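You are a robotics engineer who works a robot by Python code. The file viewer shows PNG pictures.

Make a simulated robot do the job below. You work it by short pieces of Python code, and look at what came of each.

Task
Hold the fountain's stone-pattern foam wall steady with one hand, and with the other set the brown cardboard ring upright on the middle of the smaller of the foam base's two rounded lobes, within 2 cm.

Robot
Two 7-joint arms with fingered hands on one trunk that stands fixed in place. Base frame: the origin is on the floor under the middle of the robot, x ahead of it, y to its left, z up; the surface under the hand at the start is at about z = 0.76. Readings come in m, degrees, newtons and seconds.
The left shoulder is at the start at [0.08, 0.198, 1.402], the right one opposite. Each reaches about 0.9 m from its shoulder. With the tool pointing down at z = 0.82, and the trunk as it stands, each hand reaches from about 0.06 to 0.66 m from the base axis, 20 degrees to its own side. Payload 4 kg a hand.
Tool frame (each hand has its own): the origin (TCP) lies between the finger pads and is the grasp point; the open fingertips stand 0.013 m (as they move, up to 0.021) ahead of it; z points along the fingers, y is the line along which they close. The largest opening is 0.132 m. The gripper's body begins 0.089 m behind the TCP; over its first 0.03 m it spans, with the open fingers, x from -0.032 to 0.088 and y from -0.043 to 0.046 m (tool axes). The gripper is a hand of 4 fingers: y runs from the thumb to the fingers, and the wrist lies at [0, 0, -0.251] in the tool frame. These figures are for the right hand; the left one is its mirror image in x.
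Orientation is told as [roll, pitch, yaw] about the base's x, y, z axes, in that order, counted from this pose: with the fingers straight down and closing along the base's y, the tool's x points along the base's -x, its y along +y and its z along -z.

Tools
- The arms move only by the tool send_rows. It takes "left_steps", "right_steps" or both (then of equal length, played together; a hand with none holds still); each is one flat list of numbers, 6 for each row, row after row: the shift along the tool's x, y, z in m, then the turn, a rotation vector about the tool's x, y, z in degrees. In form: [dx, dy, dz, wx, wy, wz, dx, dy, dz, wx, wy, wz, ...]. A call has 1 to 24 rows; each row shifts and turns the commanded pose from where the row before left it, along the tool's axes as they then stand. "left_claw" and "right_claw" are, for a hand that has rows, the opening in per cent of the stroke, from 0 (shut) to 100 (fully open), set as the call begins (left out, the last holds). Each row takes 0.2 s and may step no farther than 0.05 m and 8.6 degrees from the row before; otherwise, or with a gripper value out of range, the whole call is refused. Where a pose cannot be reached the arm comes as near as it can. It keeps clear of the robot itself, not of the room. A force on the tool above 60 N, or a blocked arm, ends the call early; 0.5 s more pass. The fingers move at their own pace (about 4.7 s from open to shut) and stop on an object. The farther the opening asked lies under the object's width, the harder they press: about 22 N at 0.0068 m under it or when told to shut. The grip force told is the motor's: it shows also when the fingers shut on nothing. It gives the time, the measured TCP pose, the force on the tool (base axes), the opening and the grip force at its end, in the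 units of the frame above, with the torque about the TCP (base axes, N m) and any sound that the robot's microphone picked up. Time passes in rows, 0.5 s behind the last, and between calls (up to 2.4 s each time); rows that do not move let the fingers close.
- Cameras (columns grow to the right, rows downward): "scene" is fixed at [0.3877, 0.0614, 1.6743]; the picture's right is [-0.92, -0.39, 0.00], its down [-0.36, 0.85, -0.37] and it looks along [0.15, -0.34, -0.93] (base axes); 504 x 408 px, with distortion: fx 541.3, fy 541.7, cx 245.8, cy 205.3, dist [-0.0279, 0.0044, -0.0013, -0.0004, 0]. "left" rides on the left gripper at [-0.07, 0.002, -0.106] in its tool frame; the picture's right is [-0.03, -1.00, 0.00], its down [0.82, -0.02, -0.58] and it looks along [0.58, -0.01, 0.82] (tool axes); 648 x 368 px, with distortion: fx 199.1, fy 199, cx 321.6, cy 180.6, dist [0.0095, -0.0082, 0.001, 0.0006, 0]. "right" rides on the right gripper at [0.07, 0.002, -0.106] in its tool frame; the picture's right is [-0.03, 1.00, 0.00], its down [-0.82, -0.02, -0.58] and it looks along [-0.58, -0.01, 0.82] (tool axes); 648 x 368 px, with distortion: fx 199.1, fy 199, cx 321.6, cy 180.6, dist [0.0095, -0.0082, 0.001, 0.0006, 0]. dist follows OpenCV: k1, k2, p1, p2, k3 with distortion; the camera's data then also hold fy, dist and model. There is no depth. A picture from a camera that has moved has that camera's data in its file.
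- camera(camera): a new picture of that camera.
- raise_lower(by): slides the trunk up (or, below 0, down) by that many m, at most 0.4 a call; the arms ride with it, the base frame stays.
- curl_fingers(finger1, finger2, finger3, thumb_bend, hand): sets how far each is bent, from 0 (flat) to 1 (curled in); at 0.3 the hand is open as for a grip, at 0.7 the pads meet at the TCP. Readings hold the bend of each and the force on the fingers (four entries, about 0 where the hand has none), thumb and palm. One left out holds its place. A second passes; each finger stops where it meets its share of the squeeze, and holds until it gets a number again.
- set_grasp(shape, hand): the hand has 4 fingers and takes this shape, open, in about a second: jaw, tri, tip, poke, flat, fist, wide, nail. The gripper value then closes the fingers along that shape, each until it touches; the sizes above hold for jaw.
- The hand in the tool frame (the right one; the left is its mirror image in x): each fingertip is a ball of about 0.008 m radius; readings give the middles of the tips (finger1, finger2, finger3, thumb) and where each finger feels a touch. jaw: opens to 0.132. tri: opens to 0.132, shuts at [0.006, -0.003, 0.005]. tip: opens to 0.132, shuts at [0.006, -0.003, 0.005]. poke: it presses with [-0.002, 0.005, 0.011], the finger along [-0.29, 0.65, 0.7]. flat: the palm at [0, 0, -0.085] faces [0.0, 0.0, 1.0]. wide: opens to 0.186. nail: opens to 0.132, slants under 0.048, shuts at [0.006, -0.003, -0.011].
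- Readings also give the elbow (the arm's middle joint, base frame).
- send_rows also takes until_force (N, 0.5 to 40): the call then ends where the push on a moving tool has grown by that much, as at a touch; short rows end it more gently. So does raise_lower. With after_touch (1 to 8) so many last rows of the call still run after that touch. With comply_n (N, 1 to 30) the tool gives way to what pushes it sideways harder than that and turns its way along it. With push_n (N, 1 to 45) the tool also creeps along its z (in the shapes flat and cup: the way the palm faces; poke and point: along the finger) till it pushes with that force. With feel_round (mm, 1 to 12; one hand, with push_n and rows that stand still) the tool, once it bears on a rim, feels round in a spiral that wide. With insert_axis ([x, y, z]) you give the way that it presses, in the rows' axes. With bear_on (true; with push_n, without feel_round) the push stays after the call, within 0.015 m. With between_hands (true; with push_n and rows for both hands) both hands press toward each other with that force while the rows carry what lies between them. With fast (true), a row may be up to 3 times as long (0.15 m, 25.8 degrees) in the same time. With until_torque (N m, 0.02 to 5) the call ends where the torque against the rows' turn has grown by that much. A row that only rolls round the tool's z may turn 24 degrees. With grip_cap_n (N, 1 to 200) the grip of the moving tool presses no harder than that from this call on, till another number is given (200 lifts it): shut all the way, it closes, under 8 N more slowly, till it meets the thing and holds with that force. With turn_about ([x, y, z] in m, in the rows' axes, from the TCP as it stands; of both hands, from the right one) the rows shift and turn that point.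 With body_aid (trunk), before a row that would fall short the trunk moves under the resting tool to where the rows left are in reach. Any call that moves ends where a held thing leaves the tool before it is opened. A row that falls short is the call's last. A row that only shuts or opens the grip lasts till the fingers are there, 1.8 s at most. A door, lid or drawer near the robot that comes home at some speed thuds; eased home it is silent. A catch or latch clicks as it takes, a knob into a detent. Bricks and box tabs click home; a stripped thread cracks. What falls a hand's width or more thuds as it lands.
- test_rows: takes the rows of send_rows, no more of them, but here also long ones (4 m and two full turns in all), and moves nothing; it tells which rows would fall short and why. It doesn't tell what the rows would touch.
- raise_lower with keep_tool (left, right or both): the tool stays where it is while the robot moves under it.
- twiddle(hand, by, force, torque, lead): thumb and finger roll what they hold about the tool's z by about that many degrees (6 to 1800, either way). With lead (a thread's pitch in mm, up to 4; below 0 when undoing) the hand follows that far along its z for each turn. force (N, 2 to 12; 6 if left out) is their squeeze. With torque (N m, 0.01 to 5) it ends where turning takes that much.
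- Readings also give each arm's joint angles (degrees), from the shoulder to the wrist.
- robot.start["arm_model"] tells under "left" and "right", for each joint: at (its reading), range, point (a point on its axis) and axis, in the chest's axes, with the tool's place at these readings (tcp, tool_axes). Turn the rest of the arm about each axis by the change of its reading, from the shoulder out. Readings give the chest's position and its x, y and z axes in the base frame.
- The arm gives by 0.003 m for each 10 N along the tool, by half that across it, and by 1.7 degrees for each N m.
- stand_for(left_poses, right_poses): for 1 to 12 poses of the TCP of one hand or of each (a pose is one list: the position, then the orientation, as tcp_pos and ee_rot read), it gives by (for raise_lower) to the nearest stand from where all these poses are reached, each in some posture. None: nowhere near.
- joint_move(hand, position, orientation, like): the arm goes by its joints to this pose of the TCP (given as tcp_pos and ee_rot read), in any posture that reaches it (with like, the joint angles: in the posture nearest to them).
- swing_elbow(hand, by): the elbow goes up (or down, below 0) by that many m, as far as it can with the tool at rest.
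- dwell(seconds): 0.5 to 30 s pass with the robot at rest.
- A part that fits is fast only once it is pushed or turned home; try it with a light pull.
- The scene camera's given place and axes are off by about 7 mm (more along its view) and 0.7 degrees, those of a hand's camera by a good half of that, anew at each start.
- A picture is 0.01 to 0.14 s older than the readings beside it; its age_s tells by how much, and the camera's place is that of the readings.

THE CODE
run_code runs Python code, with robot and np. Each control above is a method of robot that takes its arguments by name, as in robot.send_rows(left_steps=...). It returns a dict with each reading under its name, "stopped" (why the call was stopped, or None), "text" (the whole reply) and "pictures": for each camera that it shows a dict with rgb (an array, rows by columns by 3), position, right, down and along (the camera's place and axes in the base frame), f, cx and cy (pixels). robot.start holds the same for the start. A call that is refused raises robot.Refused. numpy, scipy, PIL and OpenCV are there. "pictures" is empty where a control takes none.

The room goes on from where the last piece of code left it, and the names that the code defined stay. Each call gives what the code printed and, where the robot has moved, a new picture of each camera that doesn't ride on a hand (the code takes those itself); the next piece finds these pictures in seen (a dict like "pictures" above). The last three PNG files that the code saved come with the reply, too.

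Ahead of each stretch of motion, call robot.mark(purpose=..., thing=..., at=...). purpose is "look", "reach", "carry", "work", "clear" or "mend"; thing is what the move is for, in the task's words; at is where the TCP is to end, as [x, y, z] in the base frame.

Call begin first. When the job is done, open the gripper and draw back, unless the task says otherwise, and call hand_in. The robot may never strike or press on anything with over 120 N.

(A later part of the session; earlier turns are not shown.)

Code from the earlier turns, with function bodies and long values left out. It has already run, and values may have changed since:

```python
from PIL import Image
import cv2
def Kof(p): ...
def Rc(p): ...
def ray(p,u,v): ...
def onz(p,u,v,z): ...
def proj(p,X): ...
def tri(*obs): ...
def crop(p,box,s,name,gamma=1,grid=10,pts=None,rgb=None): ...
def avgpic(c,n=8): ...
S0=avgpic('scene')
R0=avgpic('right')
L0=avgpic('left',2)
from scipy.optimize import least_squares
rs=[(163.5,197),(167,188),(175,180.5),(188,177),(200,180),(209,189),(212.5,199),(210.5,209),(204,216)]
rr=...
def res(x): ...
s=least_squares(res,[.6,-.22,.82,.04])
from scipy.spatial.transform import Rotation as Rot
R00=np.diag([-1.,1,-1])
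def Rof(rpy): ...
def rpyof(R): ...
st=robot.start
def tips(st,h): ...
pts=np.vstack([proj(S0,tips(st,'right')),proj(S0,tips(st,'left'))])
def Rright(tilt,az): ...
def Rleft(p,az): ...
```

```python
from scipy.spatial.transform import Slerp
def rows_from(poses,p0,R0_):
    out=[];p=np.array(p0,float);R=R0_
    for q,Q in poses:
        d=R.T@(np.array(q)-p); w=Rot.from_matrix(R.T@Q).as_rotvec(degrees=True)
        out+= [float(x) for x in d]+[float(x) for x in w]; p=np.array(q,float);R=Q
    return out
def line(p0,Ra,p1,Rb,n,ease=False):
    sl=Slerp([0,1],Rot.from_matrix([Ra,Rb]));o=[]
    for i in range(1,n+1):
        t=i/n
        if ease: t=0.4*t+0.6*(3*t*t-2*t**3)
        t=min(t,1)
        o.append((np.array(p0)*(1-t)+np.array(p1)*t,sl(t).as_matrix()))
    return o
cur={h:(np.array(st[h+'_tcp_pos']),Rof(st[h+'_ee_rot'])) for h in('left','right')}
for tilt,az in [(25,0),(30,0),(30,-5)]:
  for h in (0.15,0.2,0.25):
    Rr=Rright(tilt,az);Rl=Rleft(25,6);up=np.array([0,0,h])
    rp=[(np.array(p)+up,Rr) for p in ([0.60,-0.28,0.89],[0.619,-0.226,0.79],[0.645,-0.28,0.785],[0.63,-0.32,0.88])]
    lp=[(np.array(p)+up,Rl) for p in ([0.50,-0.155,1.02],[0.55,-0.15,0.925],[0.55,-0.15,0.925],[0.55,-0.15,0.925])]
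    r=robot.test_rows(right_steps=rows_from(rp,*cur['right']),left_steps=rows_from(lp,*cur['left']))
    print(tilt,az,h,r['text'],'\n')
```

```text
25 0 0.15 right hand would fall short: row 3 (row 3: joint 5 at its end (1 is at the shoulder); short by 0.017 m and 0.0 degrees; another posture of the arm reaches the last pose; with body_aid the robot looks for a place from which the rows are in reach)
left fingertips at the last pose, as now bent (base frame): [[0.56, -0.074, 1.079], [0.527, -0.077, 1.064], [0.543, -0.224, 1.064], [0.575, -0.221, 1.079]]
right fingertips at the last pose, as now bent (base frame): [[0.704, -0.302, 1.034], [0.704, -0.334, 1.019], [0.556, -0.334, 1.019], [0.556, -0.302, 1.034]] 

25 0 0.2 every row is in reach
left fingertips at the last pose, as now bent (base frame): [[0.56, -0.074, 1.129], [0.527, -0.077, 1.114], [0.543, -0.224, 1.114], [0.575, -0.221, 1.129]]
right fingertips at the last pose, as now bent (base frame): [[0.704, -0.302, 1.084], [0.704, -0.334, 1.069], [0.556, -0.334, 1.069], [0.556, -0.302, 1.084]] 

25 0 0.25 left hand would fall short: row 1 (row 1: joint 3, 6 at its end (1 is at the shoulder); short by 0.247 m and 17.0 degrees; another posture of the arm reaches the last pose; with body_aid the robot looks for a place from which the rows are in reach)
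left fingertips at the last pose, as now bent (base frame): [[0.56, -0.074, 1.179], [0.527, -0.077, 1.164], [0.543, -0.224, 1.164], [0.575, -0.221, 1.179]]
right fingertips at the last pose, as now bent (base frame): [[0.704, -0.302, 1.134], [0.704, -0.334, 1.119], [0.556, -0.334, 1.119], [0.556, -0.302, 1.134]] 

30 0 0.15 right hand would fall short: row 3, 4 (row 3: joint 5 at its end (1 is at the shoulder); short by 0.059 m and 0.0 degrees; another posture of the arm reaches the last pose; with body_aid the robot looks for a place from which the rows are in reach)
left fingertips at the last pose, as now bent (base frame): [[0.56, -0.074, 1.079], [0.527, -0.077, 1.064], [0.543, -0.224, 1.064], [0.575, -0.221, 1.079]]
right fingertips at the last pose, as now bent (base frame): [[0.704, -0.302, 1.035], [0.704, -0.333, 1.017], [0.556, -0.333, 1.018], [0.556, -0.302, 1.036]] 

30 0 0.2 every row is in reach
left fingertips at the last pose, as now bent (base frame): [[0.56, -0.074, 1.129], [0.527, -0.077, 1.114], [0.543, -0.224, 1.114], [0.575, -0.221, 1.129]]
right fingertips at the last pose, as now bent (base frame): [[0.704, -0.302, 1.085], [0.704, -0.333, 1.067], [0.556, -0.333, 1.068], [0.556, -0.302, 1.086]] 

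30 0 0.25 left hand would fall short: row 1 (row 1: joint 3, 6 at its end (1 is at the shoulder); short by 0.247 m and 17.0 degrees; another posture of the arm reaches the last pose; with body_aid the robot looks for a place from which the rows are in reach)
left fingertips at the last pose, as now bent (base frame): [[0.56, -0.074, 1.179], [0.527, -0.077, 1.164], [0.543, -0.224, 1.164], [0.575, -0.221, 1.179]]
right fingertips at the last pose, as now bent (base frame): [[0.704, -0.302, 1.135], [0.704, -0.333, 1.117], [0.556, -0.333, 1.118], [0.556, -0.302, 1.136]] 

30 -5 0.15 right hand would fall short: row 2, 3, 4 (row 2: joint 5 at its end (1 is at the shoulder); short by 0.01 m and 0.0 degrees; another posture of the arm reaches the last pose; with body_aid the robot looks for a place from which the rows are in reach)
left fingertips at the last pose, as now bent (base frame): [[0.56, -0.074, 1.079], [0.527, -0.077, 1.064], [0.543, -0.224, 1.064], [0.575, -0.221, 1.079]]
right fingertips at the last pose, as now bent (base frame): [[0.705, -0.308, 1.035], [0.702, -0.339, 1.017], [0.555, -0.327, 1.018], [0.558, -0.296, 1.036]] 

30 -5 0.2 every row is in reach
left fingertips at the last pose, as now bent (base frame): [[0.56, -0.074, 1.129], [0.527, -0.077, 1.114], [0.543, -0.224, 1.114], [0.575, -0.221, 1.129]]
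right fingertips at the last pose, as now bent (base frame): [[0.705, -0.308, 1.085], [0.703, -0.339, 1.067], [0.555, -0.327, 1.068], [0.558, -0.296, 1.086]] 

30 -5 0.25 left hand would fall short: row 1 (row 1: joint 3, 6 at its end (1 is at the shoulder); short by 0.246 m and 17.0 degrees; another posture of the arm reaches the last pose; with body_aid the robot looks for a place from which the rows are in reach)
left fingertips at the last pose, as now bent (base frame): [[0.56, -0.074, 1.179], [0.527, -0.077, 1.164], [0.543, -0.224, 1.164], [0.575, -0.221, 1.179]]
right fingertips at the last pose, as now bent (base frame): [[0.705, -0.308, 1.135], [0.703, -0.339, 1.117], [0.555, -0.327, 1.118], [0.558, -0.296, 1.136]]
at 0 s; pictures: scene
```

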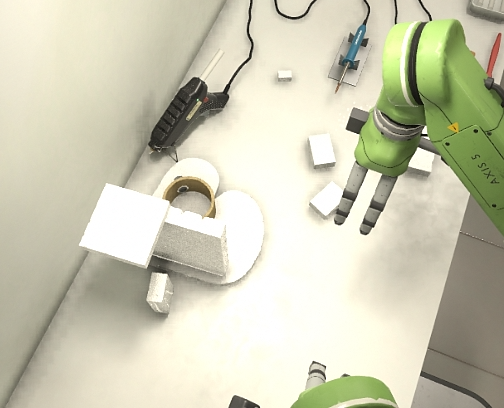

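```python
AM=robot.start['arm_model']; C0=np.array(st['chest position'])
def fk(h,q,C=C0):
    m=AM[h];R=np.eye(3);t=np.zeros(3);pts=[]
    for i in range(7):
        p=np.array(m['point'][i]);pts.append(R@p+t+C)
        a=np.array(m['axis'][i]);Ri=Rot.from_rotvec(a/np.linalg.norm(a)*np.radians(q[i]-m['at'][i])).as_matrix()
        t=t+R@(p-Ri@p);R=R@Ri
    return R@np.array(m['tcp'])+t+C,R@np.array(m['tool_axes']).T,pts
def ik(h,p,R,q0,C=C0):
    rg=np.array(AM[h]['range'])
    def f(q):
        a,b,_=fk(h,q,C)
        return np.r_[(a-p)*100,Rot.from_matrix(b@R.T).as_rotvec()*30,(q[2]-0.8*q[3])*0.002,(q-q0)*1e-4]
    s=least_squares(f,np.clip(q0,rg[:,0]+.1,rg[:,1]-.1),bounds=(rg[:,0],rg[:,1]));return s.x,np.linalg.norm(s.fun[:6])
def segd(a,b,c,d):
    t=np.linspace(0,1,30)[:,None];A=a+(b-a)*t;B=c+(d-c)*t
    return np.linalg.norm(A[:,None]-B[None],axis=2).min()
for h in (0.2,0.23):
  C=C0-[0,0,h]
  for pit in (25,35):
    for p in ([0.50,-0.155,1.02],[0.55,-0.15,0.925]):
        ql,e=ik('left',np.array(p),Rleft(pit,6),np.array(AM['left']['at']),C);pl,_,PL=fk('left',ql,C)
        print(h,'L',pit,ql.round(0),round(e,3),PL[3],PL[5])
  for tilt,az in [(20,0),(25,0),(25,-5),(30,0),(30,-5)]:
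    for p in ([0.60,-0.27,0.89],[0.619,-0.226,0.79],[0.645,-0.28,0.785]):
        q,e=ik('right',np.array(p),Rright(tilt,az),np.array([20,0,40,50,140,120,-60.]),C);pr,_,PR=fk('right',q,C)
        print(h,'R',tilt,az,q.round(0),round(e,3),PR[3],PR[5],'gap',round(segd(PR[3],PR[5],PL[5],pl),3))
```

```text
0.2 L 25 [ -49.   24.   57.   54.   83.  164. -123.] 0.001 [0.2367 0.0163 1.0574] [ 0.3943 -0.1661  1.2478]
0.2 L 25 [-45.  23.  44.  55. 111. 134. -97.] 0.0 [0.2478 0.0323 1.0176] [ 0.4443 -0.1611  1.1528]
0.2 L 35 [ -53.   19.   52.   65.   85.  150. -113.] 0.0 [0.2163 0.0164 1.0261] [ 0.3565 -0.1701  1.2259]
0.2 L 35 [-48.  16.  48.  59. 109. 123. -89.] 0.0 [0.2215 0.0404 0.9972] [ 0.4066 -0.1651  1.1309]
0.2 R 20 0 [ 17.  28.  43.  42. 127. 164.  98.] 0.0 [ 0.3191 -0.2705  1.036 ] [ 0.6    -0.356   1.1262] gap 0.14
0.2 R 20 0 [ 12.  29.  32.  40. 152. 131. 125.] 0.0 [ 0.3193 -0.2484  1.0046] [ 0.619  -0.312   1.0262] gap 0.122
0.2 R 20 0 [ 17.  43.  22.  27. 158. 121. 124.] 0.0 [ 0.3514 -0.2785  1.0435] [ 0.645  -0.366   1.0212] gap 0.144
0.2 R 25 0 [ 19.  30.  41.  42. 133. 164.  98.] 0.0 [ 0.3201 -0.2801  1.0355] [ 0.6    -0.3763  1.1178] gap 0.153
0.2 R 25 0 [ 14.  30.  30.  38. 157. 131. 123.] 0.0 [ 0.3212 -0.2579  1.0068] [ 0.619  -0.3323  1.0178] gap 0.136
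0.2 R 25 0 [ 18.  47.  19.  23. 163. 120. 122.] 0.0 [ 0.3561 -0.2898  1.0527] [ 0.645  -0.3863  1.0128] gap 0.152
0.2 R 25 -5 [   1.   -1.   95.    2.  161.   92. -172.] 22.11 [ 0.2429 -0.2003  1.0836] [ 0.5501 -0.2052  1.0818] gap 0.042
0.2 R 25 -5 [  -3.   -7.   92.    2.  164.   81. -172.] 18.468 [ 0.2308 -0.1909  1.0568] [ 0.5332 -0.1774  1.0042] gap 0.023
0.2 R 25 -5 [   2.    6.   78.    2.  163.   79. -172.] 20.713 [ 0.2676 -0.2033  1.053 ] [ 0.5689 -0.2124  0.9941] gap 0.054
0.2 R 30 0 [ 21.  32.  38.  41. 138. 164.  98.] 0.0 [ 0.3213 -0.2895  1.0343] [ 0.6    -0.3958  1.1077] gap 0.164
0.2 R 30 0 [ 16.  32.  29.  36. 163. 130. 122.] 0.0 [ 0.3237 -0.2673  1.0098] [ 0.619  -0.3518  1.0077] gap 0.148
0.2 R 30 0 [ 20.  60. -11.  43. 164. 126. 119.] 0.199 [ 0.3566 -0.2992  1.0338] [ 0.6436 -0.4047  1.004 ] gap 0.166
0.2 R 30 -5 [   2.   -0.   95.    2.  164.   93. -172.] 22.734 [ 0.2441 -0.2035  1.0854] [ 0.5511 -0.2145  1.0869] gap 0.048
0.2 R 30 -5 [  -3.   -6.   92.    2.  164.   82. -172.] 19.474 [ 0.2329 -0.1909  1.0592] [ 0.536  -0.1776  1.0112] gap 0.023
0.2 R 30 -5 [   2.    5.   79.    2.  164.   80. -172.] 21.699 [ 0.2667 -0.2044  1.0552] [ 0.5687 -0.2154  1.0002] gap 0.056
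0.23 L 25 [ -49.   25.   65.   45.   83.  164. -123.] 0.001 [0.2367 0.0163 1.0574] [ 0.3943 -0.1661  1.2478]
0.23 L 25 [ -45.   26.   45.   56.  106.  140. -103.] 0.0 [0.2542 0.026  1.0005] [ 0.4443 -0.1611  1.1528]
0.23 L 35 [ -53.   24.   52.   65.   77.  159. -122.] 0.0 [0.2238 0.0065 1.0124] [ 0.3565 -0.1701  1.2259]
0.23 L 35 [-48.  18.  48.  60. 106. 128. -94.] 0.0 [0.228  0.0332 0.9789] [ 0.4066 -0.1651  1.1309]
0.23 R 20 0 [ 17.  28.  54.  32. 127. 164.  98.] 0.001 [ 0.3191 -0.2705  1.0359] [ 0.6    -0.356   1.1262] gap 0.14
0.23 R 20 0 [ 12.  29.  34.  42. 148. 139. 121.] 0.0 [ 0.3218 -0.249   0.9811] [ 0.619  -0.312   1.0262] gap 0.125
0.23 R 20 0 [ 17.  43.  24.  31. 153. 129. 121.] 0.0 [ 0.3507 -0.2783  1.0168] [ 0.645  -0.366   1.0212] gap 0.15
0.23 R 25 0 [ 19.  29.  52.  31. 133. 164.  98.] 0.001 [ 0.3201 -0.2801  1.0355] [ 0.6    -0.3763  1.1178] gap 0.153
0.23 R 25 0 [ 14.  30.  32.  41. 153. 138. 120.] 0.0 [ 0.3229 -0.2583  0.9827] [ 0.619  -0.3323  1.0178] gap 0.139
0.23 R 25 0 [ 18.  45.  22.  27. 159. 128. 120.] 0.0 [ 0.3538 -0.2891  1.0237] [ 0.645  -0.3863  1.0128] gap 0.159
0.23 R 25 -5 [   1.    3.   95.    2.  161.   96. -172.] 22.695 [ 0.2494 -0.2014  1.0632] [ 0.5562 -0.2081  1.0789] gap 0.045
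0.23 R 25 -5 [  -3.   -7.   95.    2.  163.   84. -172.] 18.837 [ 0.2285 -0.1911  1.0362] [ 0.5333 -0.1778  1.0002] gap 0.024
0.23 R 25 -5 [   2.    3.   84.    2.  162.   82. -172.] 21.12 [ 0.2589 -0.2032  1.0324] [ 0.5632 -0.2126  0.9914] gap 0.055
0.23 R 30 0 [ 21.  31.  49.  31. 138. 164.  98.] 0.001 [ 0.3213 -0.2895  1.0343] [ 0.6    -0.3958  1.1077] gap 0.164
0.23 R 30 0 [ 16.  32.  31.  38. 158. 137. 120.] 0.0 [ 0.3245 -0.2675  0.9848] [ 0.619  -0.3518  1.0077] gap 0.152
0.23 R 30 0 [ 20.  49.  18.  24. 164. 126. 118.] 0.0 [ 0.3581 -0.3     1.0318] [ 0.645  -0.4058  1.0027] gap 0.167
0.23 R 30 -5 [   3.    3.   95.    2.  164.   96. -172.] 23.196 [ 0.2506 -0.2051  1.0651] [ 0.5569 -0.2185  1.0844] gap 0.052
0.23 R 30 -5 [  -2.   -6.   95.    2.  164.   85. -172.] 19.722 [ 0.2305 -0.1916  1.0384] [ 0.5358 -0.1794  1.0068] gap 0.025
0.23 R 30 -5 [   2.    3.   84.    2.  164.   83. -172.] 21.996 [ 0.2589 -0.2047  1.0346] [ 0.5636 -0.2166  0.9974] gap 0.058
at 0 s; pictures: none, as the robot has not moved
```

```python
crop(S0,(135,40,245,175),8,'s.png',gamma=0.6)
crop(R0,(235,205,345,295),10,'r.png',gamma=0.6)
```

```text
at 0 s; pictures: s.png, r.png
```

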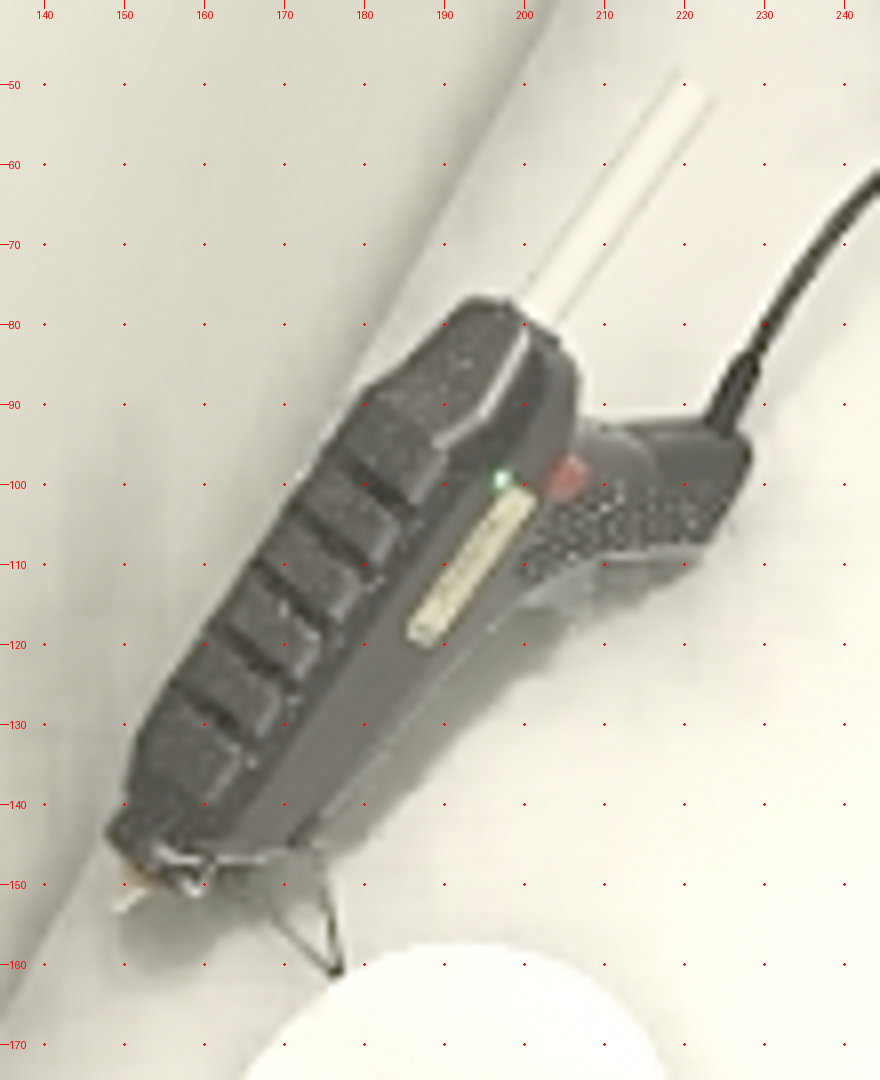

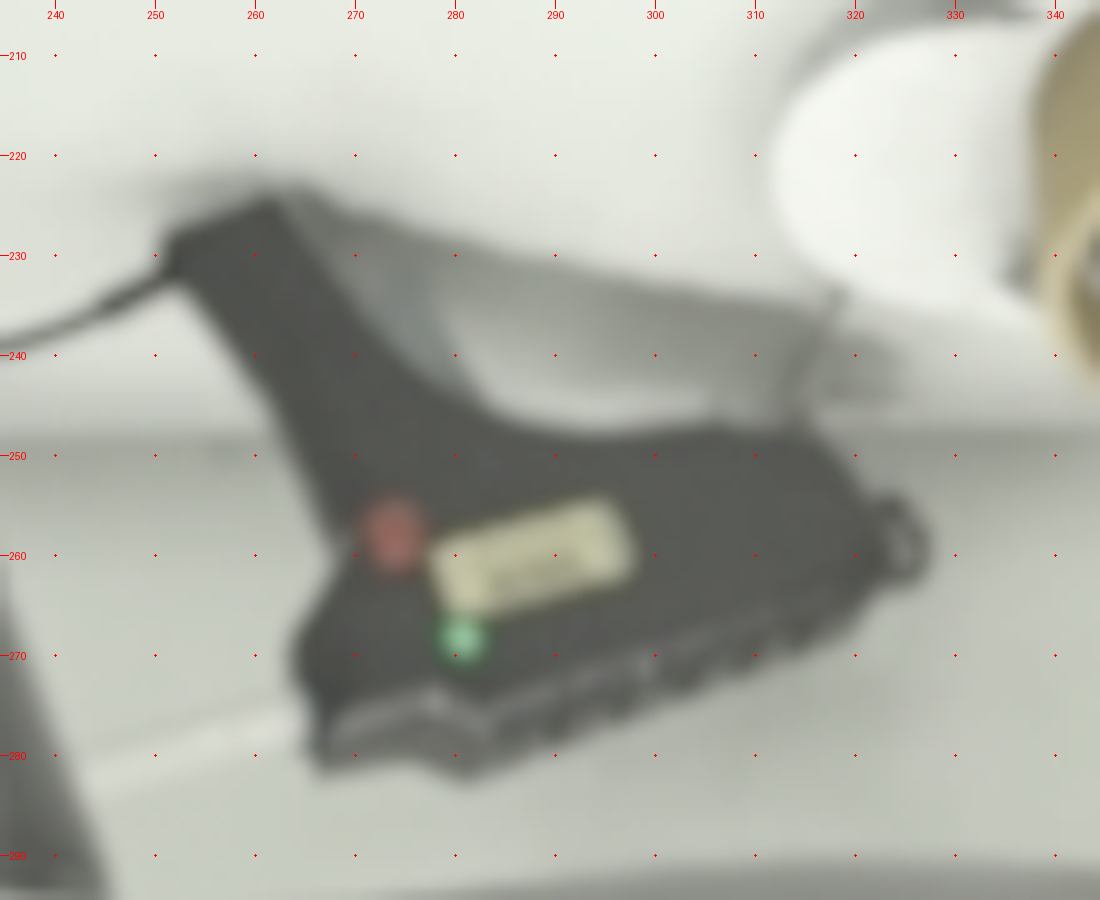

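```python
for n,a,b in [('led',(197.2,99.4),(280.7,268.1)),('red',(205.3,99),(274,258)),('stick',(222,50),(243,283)),('nose',(150,146),(326,260)),('top1',(188.5,96),(282,276.5)),('top2',(200,81),(267,277)),('topfront',(160,140),(318,265)),('label',(187,119),(296,258.5)),('lowfront',(172,144),(314,246)),('foot',(222,108),(262,224))]:
    print(n,tri((S0,*a),(R0,*b)))
```

```text
led (array([ 0.6741, -0.3959,  0.8548]), [0.0013, 0.0013])
red (array([ 0.6679, -0.4135,  0.8345]), [0.0011, 0.0011])
stick (array([ 0.6601, -0.4692,  0.8981]), [0.0081, 0.0081])
nose (array([ 0.7293, -0.2999,  0.8024]), [0.0005, 0.0005])
top1 (array([ 0.6879, -0.3922,  0.865 ]), [0.0026, 0.0026])
top2 (array([ 0.6797, -0.423 ,  0.871 ]), [0.001, 0.001])
topfront (array([ 0.7125, -0.3147,  0.8228]), [0.0048, 0.0048])
label (array([ 0.6838, -0.3671,  0.826 ]), [0.0012, 0.0012])
lowfront (array([ 0.7022, -0.3292,  0.7801]), [0.0001, 0.0001])
foot (array([ 0.6597, -0.4608,  0.741 ]), [0.0018, 0.0018])
at 0 s; pictures: none, as the robot has not moved
```

```python
def Rright2(tilt,az=0): return Rright(tilt,az)@np.diag([-1.,-1,1])
Rr=Rright2(20);Rl=Rleft(25,6);print(rpyof(Rr))
for h in (0.1,0.13,0.15,0.18):
    C=C0-[0,0,h]
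    ql,e=ik('left',np.array([0.55,-0.15,0.925]),Rl,np.array(AM['left']['at']),C);pl,_,PL=fk('left',ql,C)
    for p in ([0.579,-0.25,0.87],[0.579,-0.223,0.80],[0.603,-0.277,0.795],[0.59,-0.31,0.89]):
        q,e=ik('right',np.array(p),Rr,np.array([15,30,32,40,150,130,-60.]),C);pr,_,PR=fk('right',q,C)
        print(h,q.round(0),round(e,3),PR[3],PR[5],'gap',round(segd(PR[3],PR[5],PL[5],pl),3))
Rmid=Slerp([0,1],Rot.from_matrix([cur['right'][1],Rr]))(0.5).as_matrix();print(rpyof(Rmid),Rmid)
lp=line(*cur['left'],[0.508,-0.154,1.018],Rl,12,True)
rp=line(*cur['right'],[0.54,-0.33,1.02],Rmid,12,True)
print(robot.test_rows(left_steps=rows_from(lp,*cur['left']),right_steps=rows_from(rp,*cur['right']))['text'])
up=np.array([0,0,.15])
rp2=[([0.54,-0.33,1.02],Rmid)]+[(np.array(p)+up,Rr) for p in ([0.579,-0.25,0.87],[0.579,-0.223,0.80],[0.603,-0.277,0.795],[0.59,-0.31,0.89])]
lp2=[(np.array(p)+up,Rl) for p in [[0.508,-0.154,1.018]]+[[0.55,-0.15,0.925]]*4]
print(robot.test_rows(right_steps=rows_from(rp2,*cur['right']),left_steps=rows_from(lp2,*cur['left']))['text'])
```

```text
[  0. -20.  90.]
0.1 [ 15.  18.  37.  46. 149. 135. -61.] 0.0 [ 0.2842 -0.2542  1.0781] [ 0.579  -0.336   1.1062] gap 0.141
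0.1 [ 13.  18.  33.  41. 160. 118. -51.] 0.0 [ 0.2804 -0.2424  1.0649] [ 0.579  -0.309   1.0362] gap 0.129
0.1 [ 18.  32.  23.  29. 163. 111. -54.] 0.0 [ 0.3164 -0.2724  1.095 ] [ 0.603  -0.363   1.0312] gap 0.157
0.1 [ 21.  27.  33.  41. 147. 138. -69.] 0.0 [ 0.3046 -0.285   1.1016] [ 0.59   -0.396   1.1262] gap 0.172
0.13 [ 15.  19.  39.  49. 144. 144. -66.] 0.0 [ 0.2872 -0.2551  1.0544] [ 0.579  -0.336   1.1062] gap 0.143
0.13 [ 13.  17.  35.  44. 156. 125. -53.] 0.0 [ 0.2791 -0.2421  1.038 ] [ 0.579  -0.309   1.0362] gap 0.131
0.13 [ 18.  30.  27.  34. 159. 119. -57.] 0.0 [ 0.3118 -0.2709  1.0646] [ 0.603  -0.363   1.0312] gap 0.161
0.13 [ 21.  28.  35.  43. 141. 146. -73.] 0.0 [ 0.3071 -0.286   1.0783] [ 0.59   -0.396   1.1262] gap 0.175
0.15 [ 15.  19.  40.  50. 140. 150. -69.] 0.0 [ 0.29   -0.2559  1.0393] [ 0.579  -0.336   1.1062] gap 0.144
0.15 [ 13.  17.  37.  46. 153. 130. -55.] 0.0 [ 0.2795 -0.2422  1.0209] [ 0.579  -0.309   1.0362] gap 0.132
0.15 [ 18.  29.  29.  36. 156. 124. -58.] 0.0 [ 0.3104 -0.2705  1.046 ] [ 0.603  -0.363   1.0312] gap 0.163
0.15 [ 21.  28.  36.  45. 137. 153. -78.] 0.0 [ 0.3096 -0.2869  1.0636] [ 0.59   -0.396   1.1262] gap 0.177
0.18 [ 15.  20.  41.  52. 130. 161. -77.] 0.0 [ 0.2954 -0.2574  1.0178] [ 0.579  -0.336   1.1062] gap 0.146
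0.18 [ 13.  16.  39.  49. 148. 137. -59.] 0.0 [ 0.2817 -0.2426  0.9964] [ 0.579  -0.309   1.0362] gap 0.133
0.18 [ 18.  28.  32.  39. 152. 131. -62.] 0.0 [ 0.3102 -0.2704  1.0199] [ 0.603  -0.363   1.0312] gap 0.166
0.18 [ 21.  29.  38.  45. 127. 164. -86.] 0.0 [ 0.3141 -0.2887  1.044 ] [ 0.5899 -0.396   1.1262] gap 0.179
[  4.1942 -10.0236  44.2687] [[-0.7051 -0.7053  0.0733]
 [-0.6874  0.7053  0.1735]
 [-0.1741  0.072  -0.9821]]
every row is in reach
left fingertips at the last pose, as now bent (base frame): [[0.518, -0.078, 1.022], [0.485, -0.081, 1.007], [0.501, -0.228, 1.007], [0.533, -0.225, 1.022]]
right fingertips at the last pose, as now bent (base frame): [[0.476, -0.289, 1.018], [0.501, -0.265, 1.025], [0.605, -0.369, 1.014], [0.58, -0.394, 1.008]]
every row is in reach
left fingertips at the last pose, as now bent (base frame): [[0.56, -0.074, 1.079], [0.527, -0.077, 1.064], [0.543, -0.224, 1.064], [0.575, -0.221, 1.079]]
right fingertips at the last pose, as now bent (base frame): [[0.516, -0.325, 1.03], [0.516, -0.292, 1.043], [0.664, -0.292, 1.042], [0.664, -0.325, 1.03]]
at 0 s; pictures: scene
```

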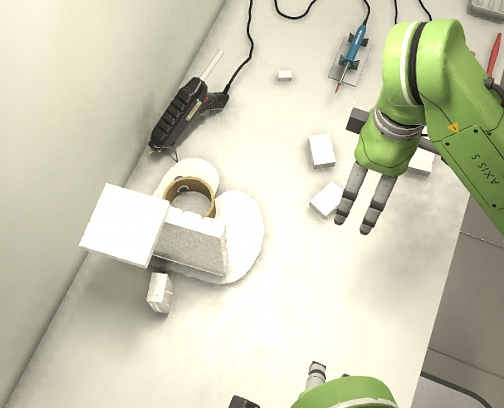

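```python
last=st
def pose(h): return np.array(last[h+'_tcp_pos']),Rof(last[h+'_ee_rot'])
def show(r):
    global last; last=r; print('stopped:',r['stopped']); print(r['text'])
robot.mark(purpose='reach',thing="fountain's stone-pattern foam wall",at=[0.508,-0.154,1.018])
show(robot.send_rows(left_steps=rows_from(lp,*cur['left']),right_steps=rows_from(rp,*cur['right']),left_claw=60,right_claw=80))
st1=last
S1=avgpic('scene',4);R1=avgpic('right',6);L1=avgpic('left',6)
crop(R1,(0,0,648,368),2,'r.png',grid=50,pts=proj(R1,tips(last,'right')))
crop(L1,(0,0,648,368),2,'l.png',grid=50,pts=proj(L1,tips(last,'left')))
```

```text
stopped: None
time_s: 3.6
left_tcp_pos: [0.5074, -0.1533, 1.0195]
left_ee_rot: [-0.1, -24.9, 6.1]
left_ft_force: [0.0, -0.1, 1.1]
left_torque: [0.02, -0.03, 0.03]
left_grip_width: 0.0804
left_grasp_force: 0.0
left_shape: jaw
left_bend: [0.46, 0.46, 0.46, 0.47]
left_finger forces: [0.0, 0.0, 0.0, 0.0, 0.0, 0.0]
left_fingertips: [[-0.0181, 0.047, 0.0053], [0.0188, 0.0489, 0.0065], [0.018, -0.048, 0.006], [-0.0179, -0.0482, 0.0062]]
left_joint angles: [-48.4, 8.5, 46.9, 55.6, 120.7, 117.2, -79.5]
left_elbow: [0.202, 0.0586, 1.1727]
right_tcp_pos: [0.5404, -0.3305, 1.0212]
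right_ee_rot: [4.4, -9.8, 44.0]
right_ft_force: [0.5, -0.2, 0.0]
right_torque: [0.02, 0.02, 0.02]
right_grip_width: 0.1047
right_grasp_force: 0.0
right_shape: jaw
right_bend: [0.38, 0.38, 0.38, 0.38]
right_finger forces: [0.0, 0.0, 0.0, 0.0, 0.0, 0.0]
right_fingertips: [[0.0176, 0.0608, 0.0053], [-0.0176, 0.0612, 0.0054], [-0.0183, -0.061, 0.0042], [0.0176, -0.0609, 0.0056]]
right_joint angles: [21.7, 4.3, 57.0, 51.1, 133.1, 146.0, -30.3]
right_elbow: [0.2492, -0.2625, 1.1891]
left joints allow a turn about the tool's z of: [100.0, -260.0]
right joints allow a turn about the tool's z of: [210.0, -150.0]
trunk travel left (down, up): [-0.812, 0.028]
chest position: [0.004, -0.0016, 1.4031]
chest axes: [[1.0, 0.0, -0.0023], [0.0, 1.0, 0.0015], [0.0023, -0.0015, 1.0]]
at 4 s; pictures: scene, r.png, l.png
```

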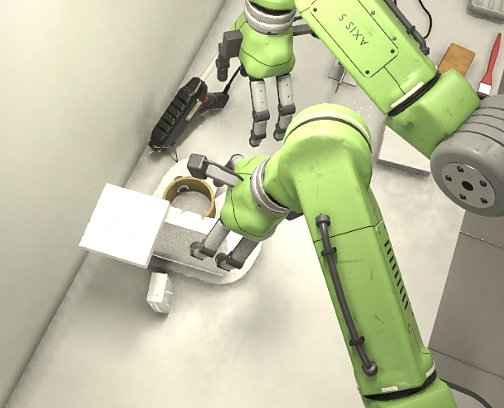

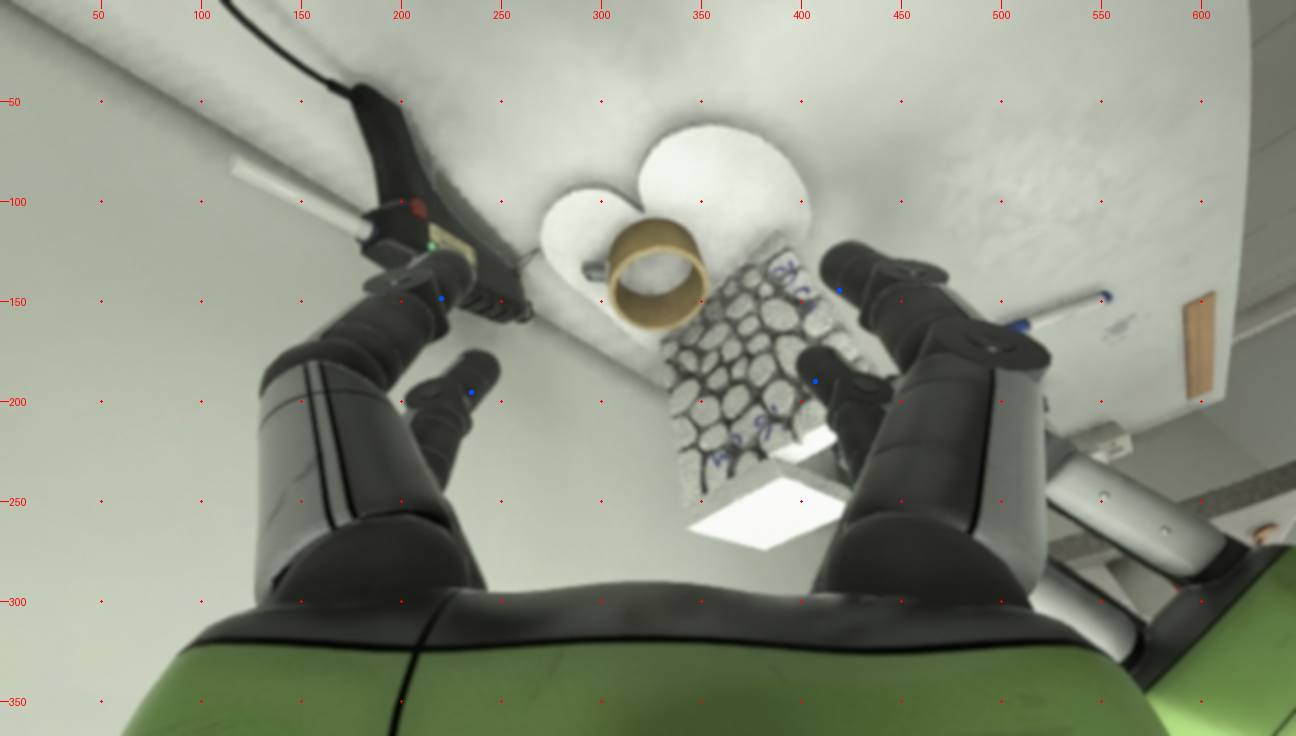

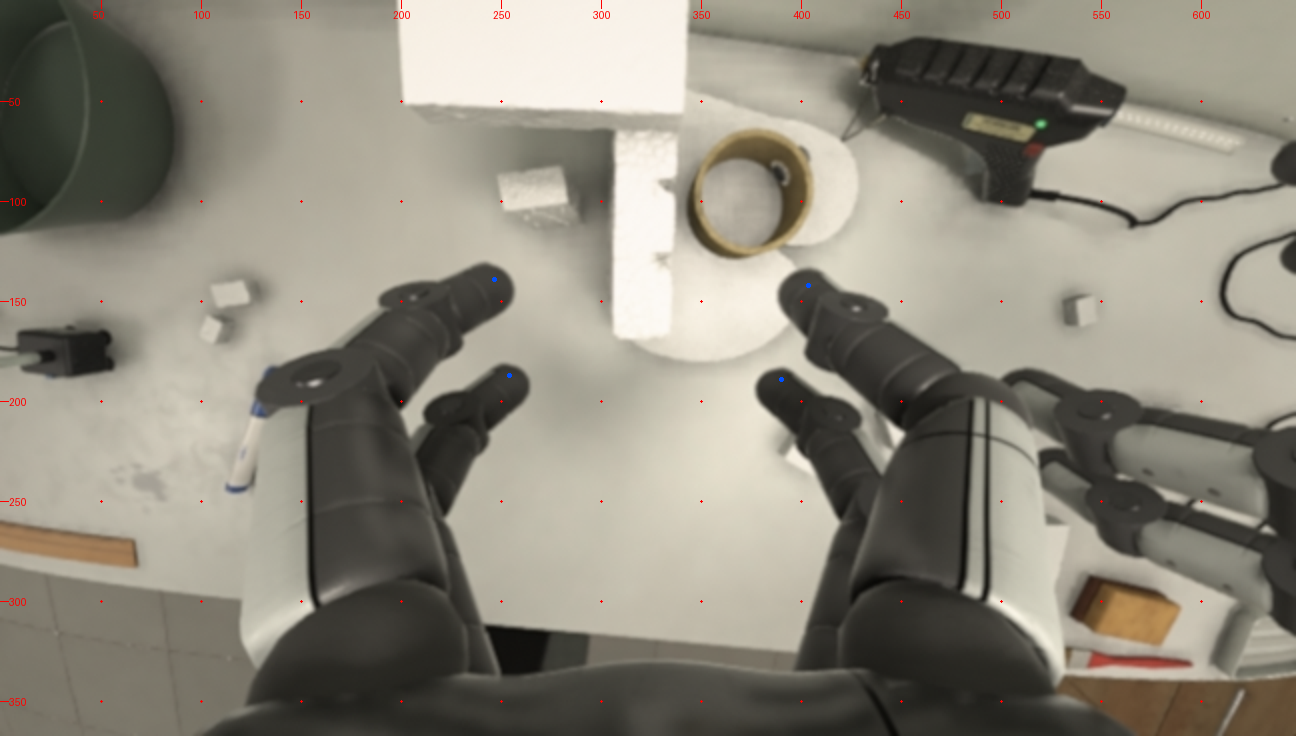

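```python
crop(R1,(190,50,450,285),5,'r.png',gamma=1.3)
crop(L1,(285,25,445,190),7,'l.png',gamma=1.5)
crop(S1,(70,60,310,300),5,'s.png',gamma=1.8,pts=np.vstack([proj(S1,tips(last,'right')),proj(S1,tips(last,'left'))]))
def blob(p,u,v,f,w=7):
    a=p['rgb'].astype(float)[v-w:v+w+1,u-w:u+w+1];m=f(a);m=np.clip(m-m.max()*0.4,0,None)
    yy,xx=np.mgrid[-w:w+1,-w:w+1];return (round(u+(m*xx).sum()/m.sum(),2),round(v+(m*yy).sum()/m.sum(),2))
g=lambda a:a[...,1]-a[...,0]; rd=lambda a:a[...,0]-a[...,1]
print([blob(p,u,v,g) for p,u,v in[(S0,197,99),(R0,281,268),(R1,215,122),(L1,520,61)]])
print([blob(p,u,v,rd) for p,u,v in[(S0,205,99),(R0,274,258),(R1,209,104),(L1,517,74)]])
```

```text
[(np.float64(197.15), np.float64(99.42)), (np.float64(280.73), np.float64(268.38)), (np.float64(215.29), np.float64(122.44)), (np.float64(520.04), np.float64(61.57))]
[(np.float64(205.31), np.float64(99.2)), (np.float64(274.0), np.float64(258.26)), (np.float64(208.8), np.float64(104.02)), (np.float64(516.6), np.float64(74.1))]
at 4 s; pictures: r.png, l.png, s.png
```

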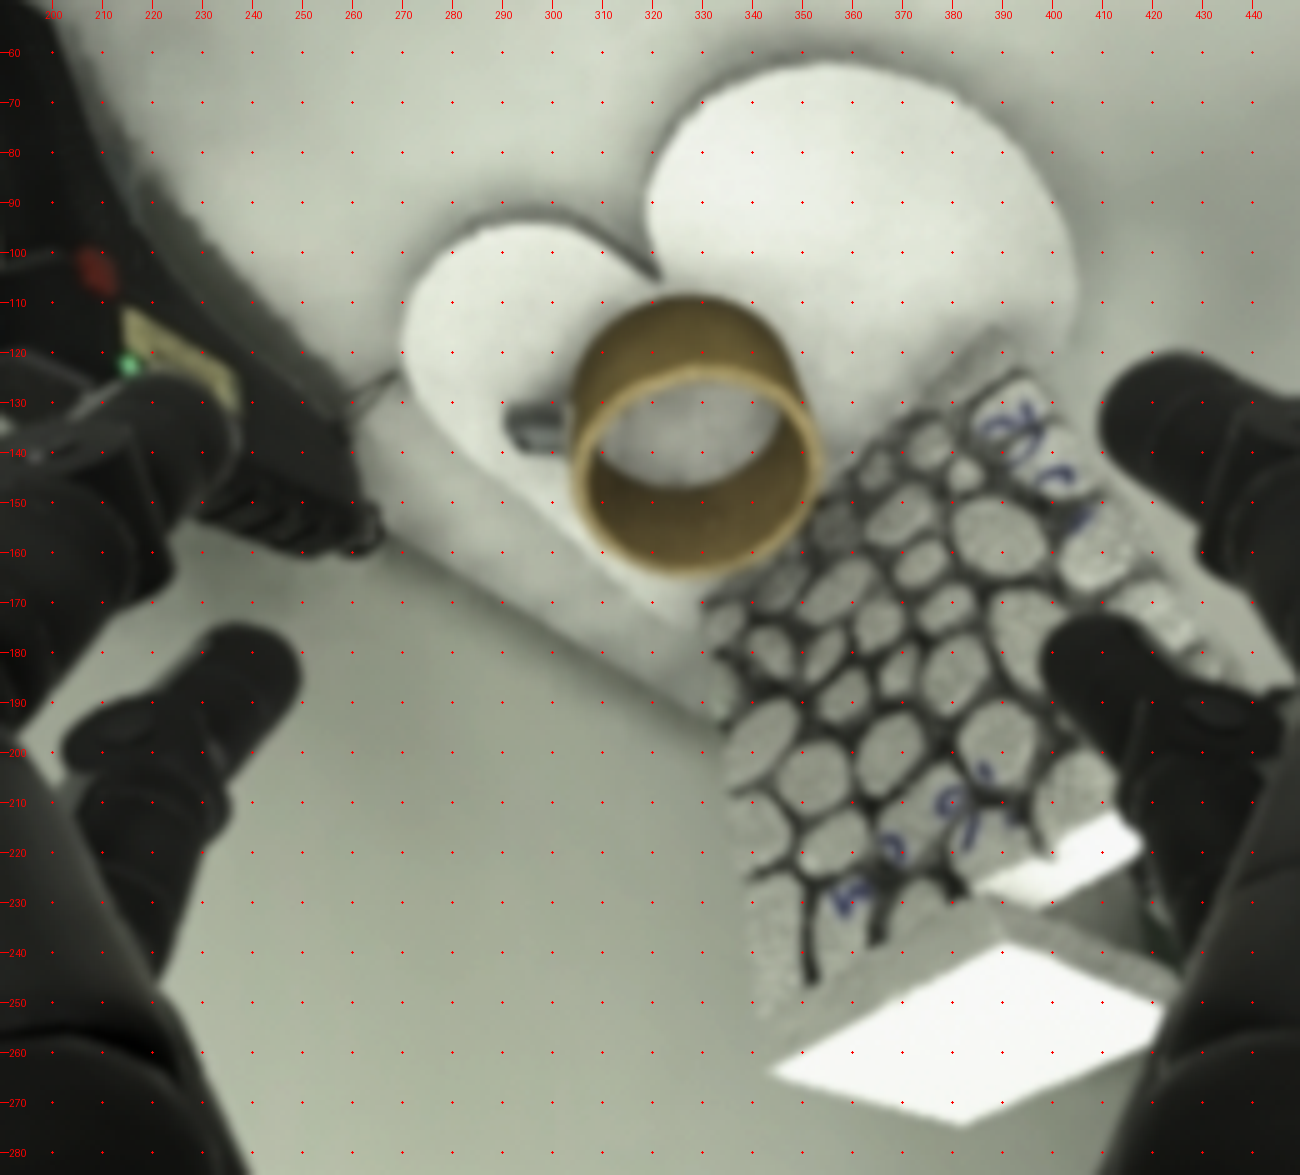

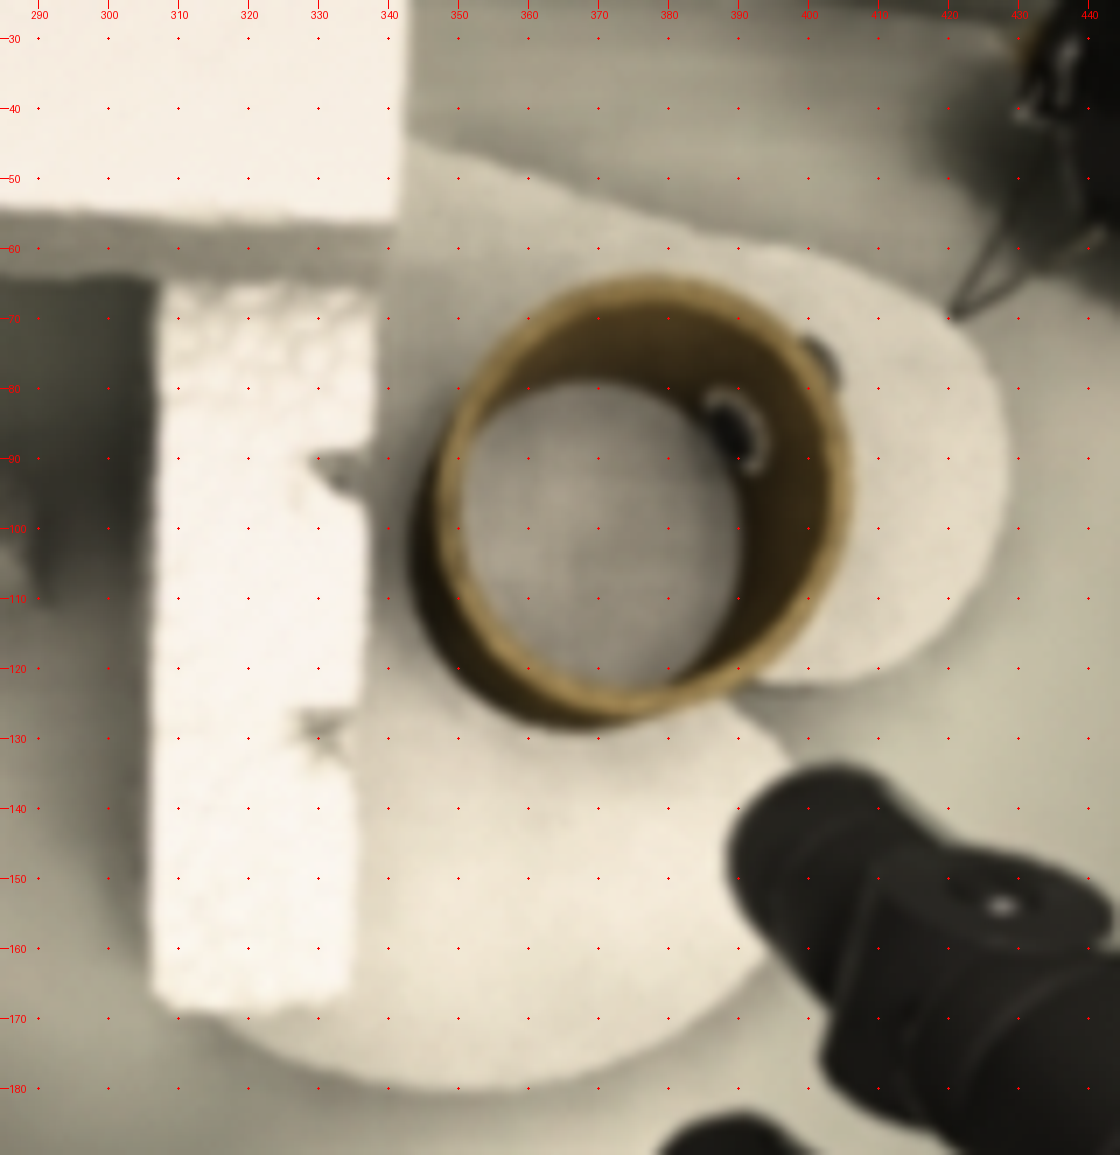

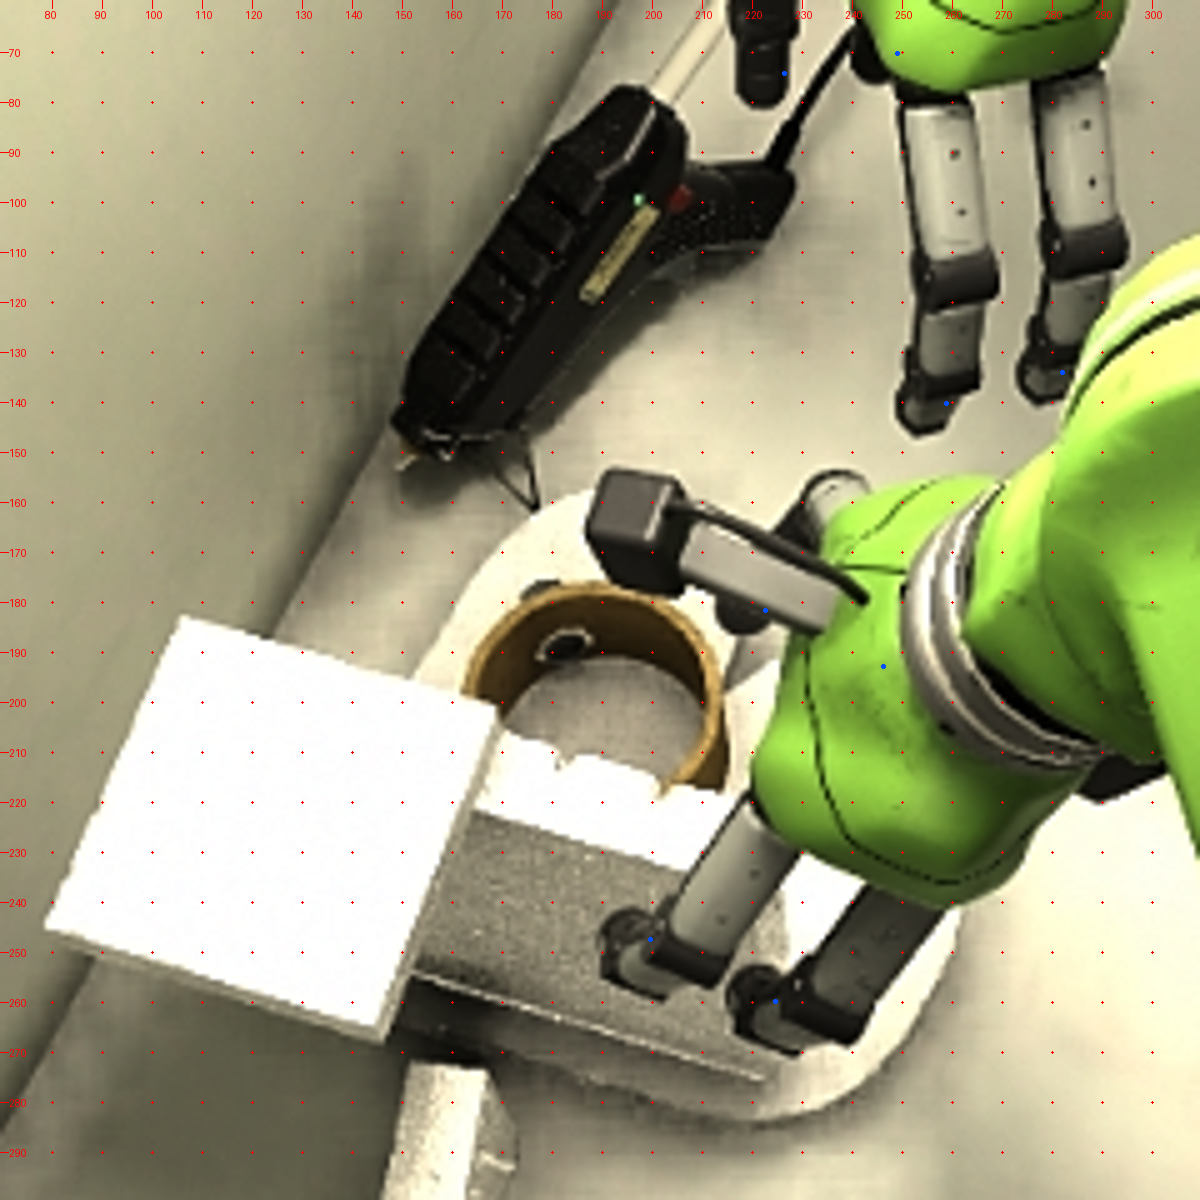

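```python
def corr(p,x):
    R=Rc(p);q=dict(p);q['position']=np.array(p['position'])+R@x[:3]
    R2=R@Rot.from_rotvec(x[3:6]).as_matrix();q['right'],q['down'],q['along']=R2.T;return q
V={'S0':(S0,0),'R0':(R0,1),'R1':(R1,1),'L1':(L1,2),'L0':(L0,2)}
def near(vn,T,uv):
    P_=proj(V[vn][0],T);return (vn,T[np.argmin(np.linalg.norm(P_-uv,axis=1))],uv)
known=[near('S0',tips(st,'right'),u) for u in[(364.5,228),(339,218)]]
known+=[near('S0',tips(st1,'right'),u) for u in[(278,134.2),(254.3,140.5),(221.8,75)]]
known+=[near('S0',tips(st1,'left'),u) for u in[(195.2,247.7),(220.8,259),(218.5,180)]]
known+=[near('R1',tips(st1,'right'),u) for u in[(424,134),(409.5,183.5),(237.5,185.5),(222.5,138.5)]]
known+=[near('L1',tips(st1,'left'),u) for u in[(402.5,147),(389,194.5),(243,145),(253,193)]]
free={'led':{'S0':(197.15,99.42),'R0':(280.73,268.38),'R1':(215.29,122.44),'L1':(520.04,61.57)},
'red':{'S0':(205.31,99.2),'R0':(274,258.26),'R1':(208.8,104.02),'L1':(516.6,74.1)},
'notch':{'S0':(214.3,198.5),'R0':(339.5,205.7),'R1':(322,106.5)},
'wire':{'S0':(176.7,161.3),'L1':(421,69.5)},
'roofA':{'S0':(168.7,200.7),'R1':(391,237.8),'L1':(341.3,56)},
'roofB':{'S0':(105.5,182.5),'R1':(343,263.7)},
'roofC':{'S0':(78.3,244.7),'R1':(382,274.8)},
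'roofD':{'S0':(144.5,265),'L1':(202,51.5)},
'wn1':{'S0':(181.5,212.5),'L1':(329.5,91)},
'wn2':{'S0':(202,218.5),'L1':(328,128.5)},
'wcorner':{'S0':(220.5,237.7),'L1':(306,169)},
'b1':{'S0':(332,181),'R0':(275,125),'L0':(609.5,44.5)},
'b2':{'S0':(309.5,201),'R0':(308.5,137.5),'L0':(588,22)},
'b3':{'S0':(325,215.3),'R0':(316.5,117),'L0':(563.5,48)},
}
rims={'S0':rs,'R0':rr,
'R1':[(305,146),(308,136),(317,127.5),(330,124),(343,127),(350.5,135),(352.7,144),(349,153.5),(338,161.5),(326,164),(314,161),(307,154)],
'L1':[(348.5,99),(351,84),(361,71),(378,65.5),(393,71),(402,83),(404.5,95),(401,109),(390,120.5),(375,124.7),(360,120.5),(351,110)]}
names=list(free)
def cams(x): return {k:corr(p,x[6*i:6*i+6]) for k,(p,i) in V.items()}
def resb(x):
    Cc=cams(x);o=[]
    for i,(a,b) in enumerate([(0.007,0.7),(0.004,0.4),(0.004,0.4)]):
        o+=list(x[6*i:6*i+3]/a)+list(x[6*i+3:6*i+6]/np.radians(b))
    for vn,X,uv in known: o+=list((proj(Cc[vn],X)[0]-uv)/(1 if vn[0]=='S' else 1.5))
    for j,n in enumerate(names):
        for vn,uv in free[n].items(): o+=list((proj(Cc[vn],x[22+3*j:25+3*j])[0]-uv)/0.7)
    for vn,pp in rims.items():
        for u,v in pp:o.append((np.linalg.norm(onz(Cc[vn],u,v,x[20])[:2]-x[18:20])-x[21])/0.0012)
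    return np.array(o)
x0=np.r_[np.zeros(18),s.x,np.concatenate([tri(*[(V[k][0],*uv) for k,uv in free[n].items()])[0] for n in names])]
B=least_squares(resb,x0,loss='soft_l1',x_scale=0.01);X=B.x
print(np.std(B.fun),np.abs(B.fun).max());print(X[:18].reshape(3,6));print('ring',X[18:22])
for j,n in enumerate(names):print(n,X[22+3*j:25+3*j])
Cc=cams(X)
zb=X[22+3*2+2]
def ortho(p,z,x0=0.44,x1=0.74,y0=-0.36,y1=-0.06,n=600):
    xs=np.linspace(x1,x0,n);ys=np.linspace(y1,y0,n);XX,YY=np.meshgrid(xs,ys,indexing='ij')
    uv=proj(p,np.c_[XX.ravel(),YY.ravel(),np.full(n*n,z)]).reshape(n,n,2).astype(np.float32)
    im=cv2.remap(p['rgb'],uv[...,0],uv[...,1],cv2.INTER_CUBIC);im=((im/255.)**2*255).astype(np.uint8)
    for x in np.arange(np.ceil(x0*50)/50,x1,0.02):
        r=int((x1-x)/(x1-x0)*n);cv2.putText(im,'%.2f'%x,(0,r+3),0,0.35,(255,0,0))
        for y in np.arange(np.ceil(y0*50)/50,y1,0.02):
            c=int((y1-y)/(y1-y0)*n);cv2.circle(im,(c,r),1,(255,0,0),-1);cv2.putText(im,'%d'%round(y*100),(c-12,10),0,0.35,(255,0,0))
    return im
Image.fromarray(np.hstack([ortho(Cc['S0'],zb),ortho(Cc['R1'],zb),ortho(Cc['L1'],zb)])).save('o.png')
```

```text
0.4445926642728983 1.5324615615061004
[[-0.0013  0.0056 -0.002   0.0063  0.0094  0.0042]
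 [-0.0034  0.0061  0.0001 -0.0003  0.0101 -0.0058]
 [ 0.0012 -0.0031  0.0018  0.002   0.0014  0.005 ]]
ring [ 0.608  -0.2263  0.8285  0.042 ]
led [ 0.6608 -0.3899  0.8715]
red [ 0.6542 -0.4065  0.8526]
notch [ 0.5788 -0.2652  0.7758]
wire [ 0.6712 -0.305   0.781 ]
roofA [ 0.5874 -0.1573  0.9942]
roofB [ 0.6799 -0.1483  0.9933]
roofC [ 0.6702 -0.0544  0.9949]
roofD [ 0.5783 -0.0636  0.9939]
wn1 [ 0.5675 -0.1525  0.9815]
wn2 [ 0.5396 -0.155   0.9805]
wcorner [ 0.505  -0.141   0.9759]
b1 [ 0.3943 -0.3795  0.7775]
b2 [ 0.4184 -0.3261  0.7759]
b3 [ 0.384  -0.3114  0.7746]
at 4 s; pictures: o.png
```

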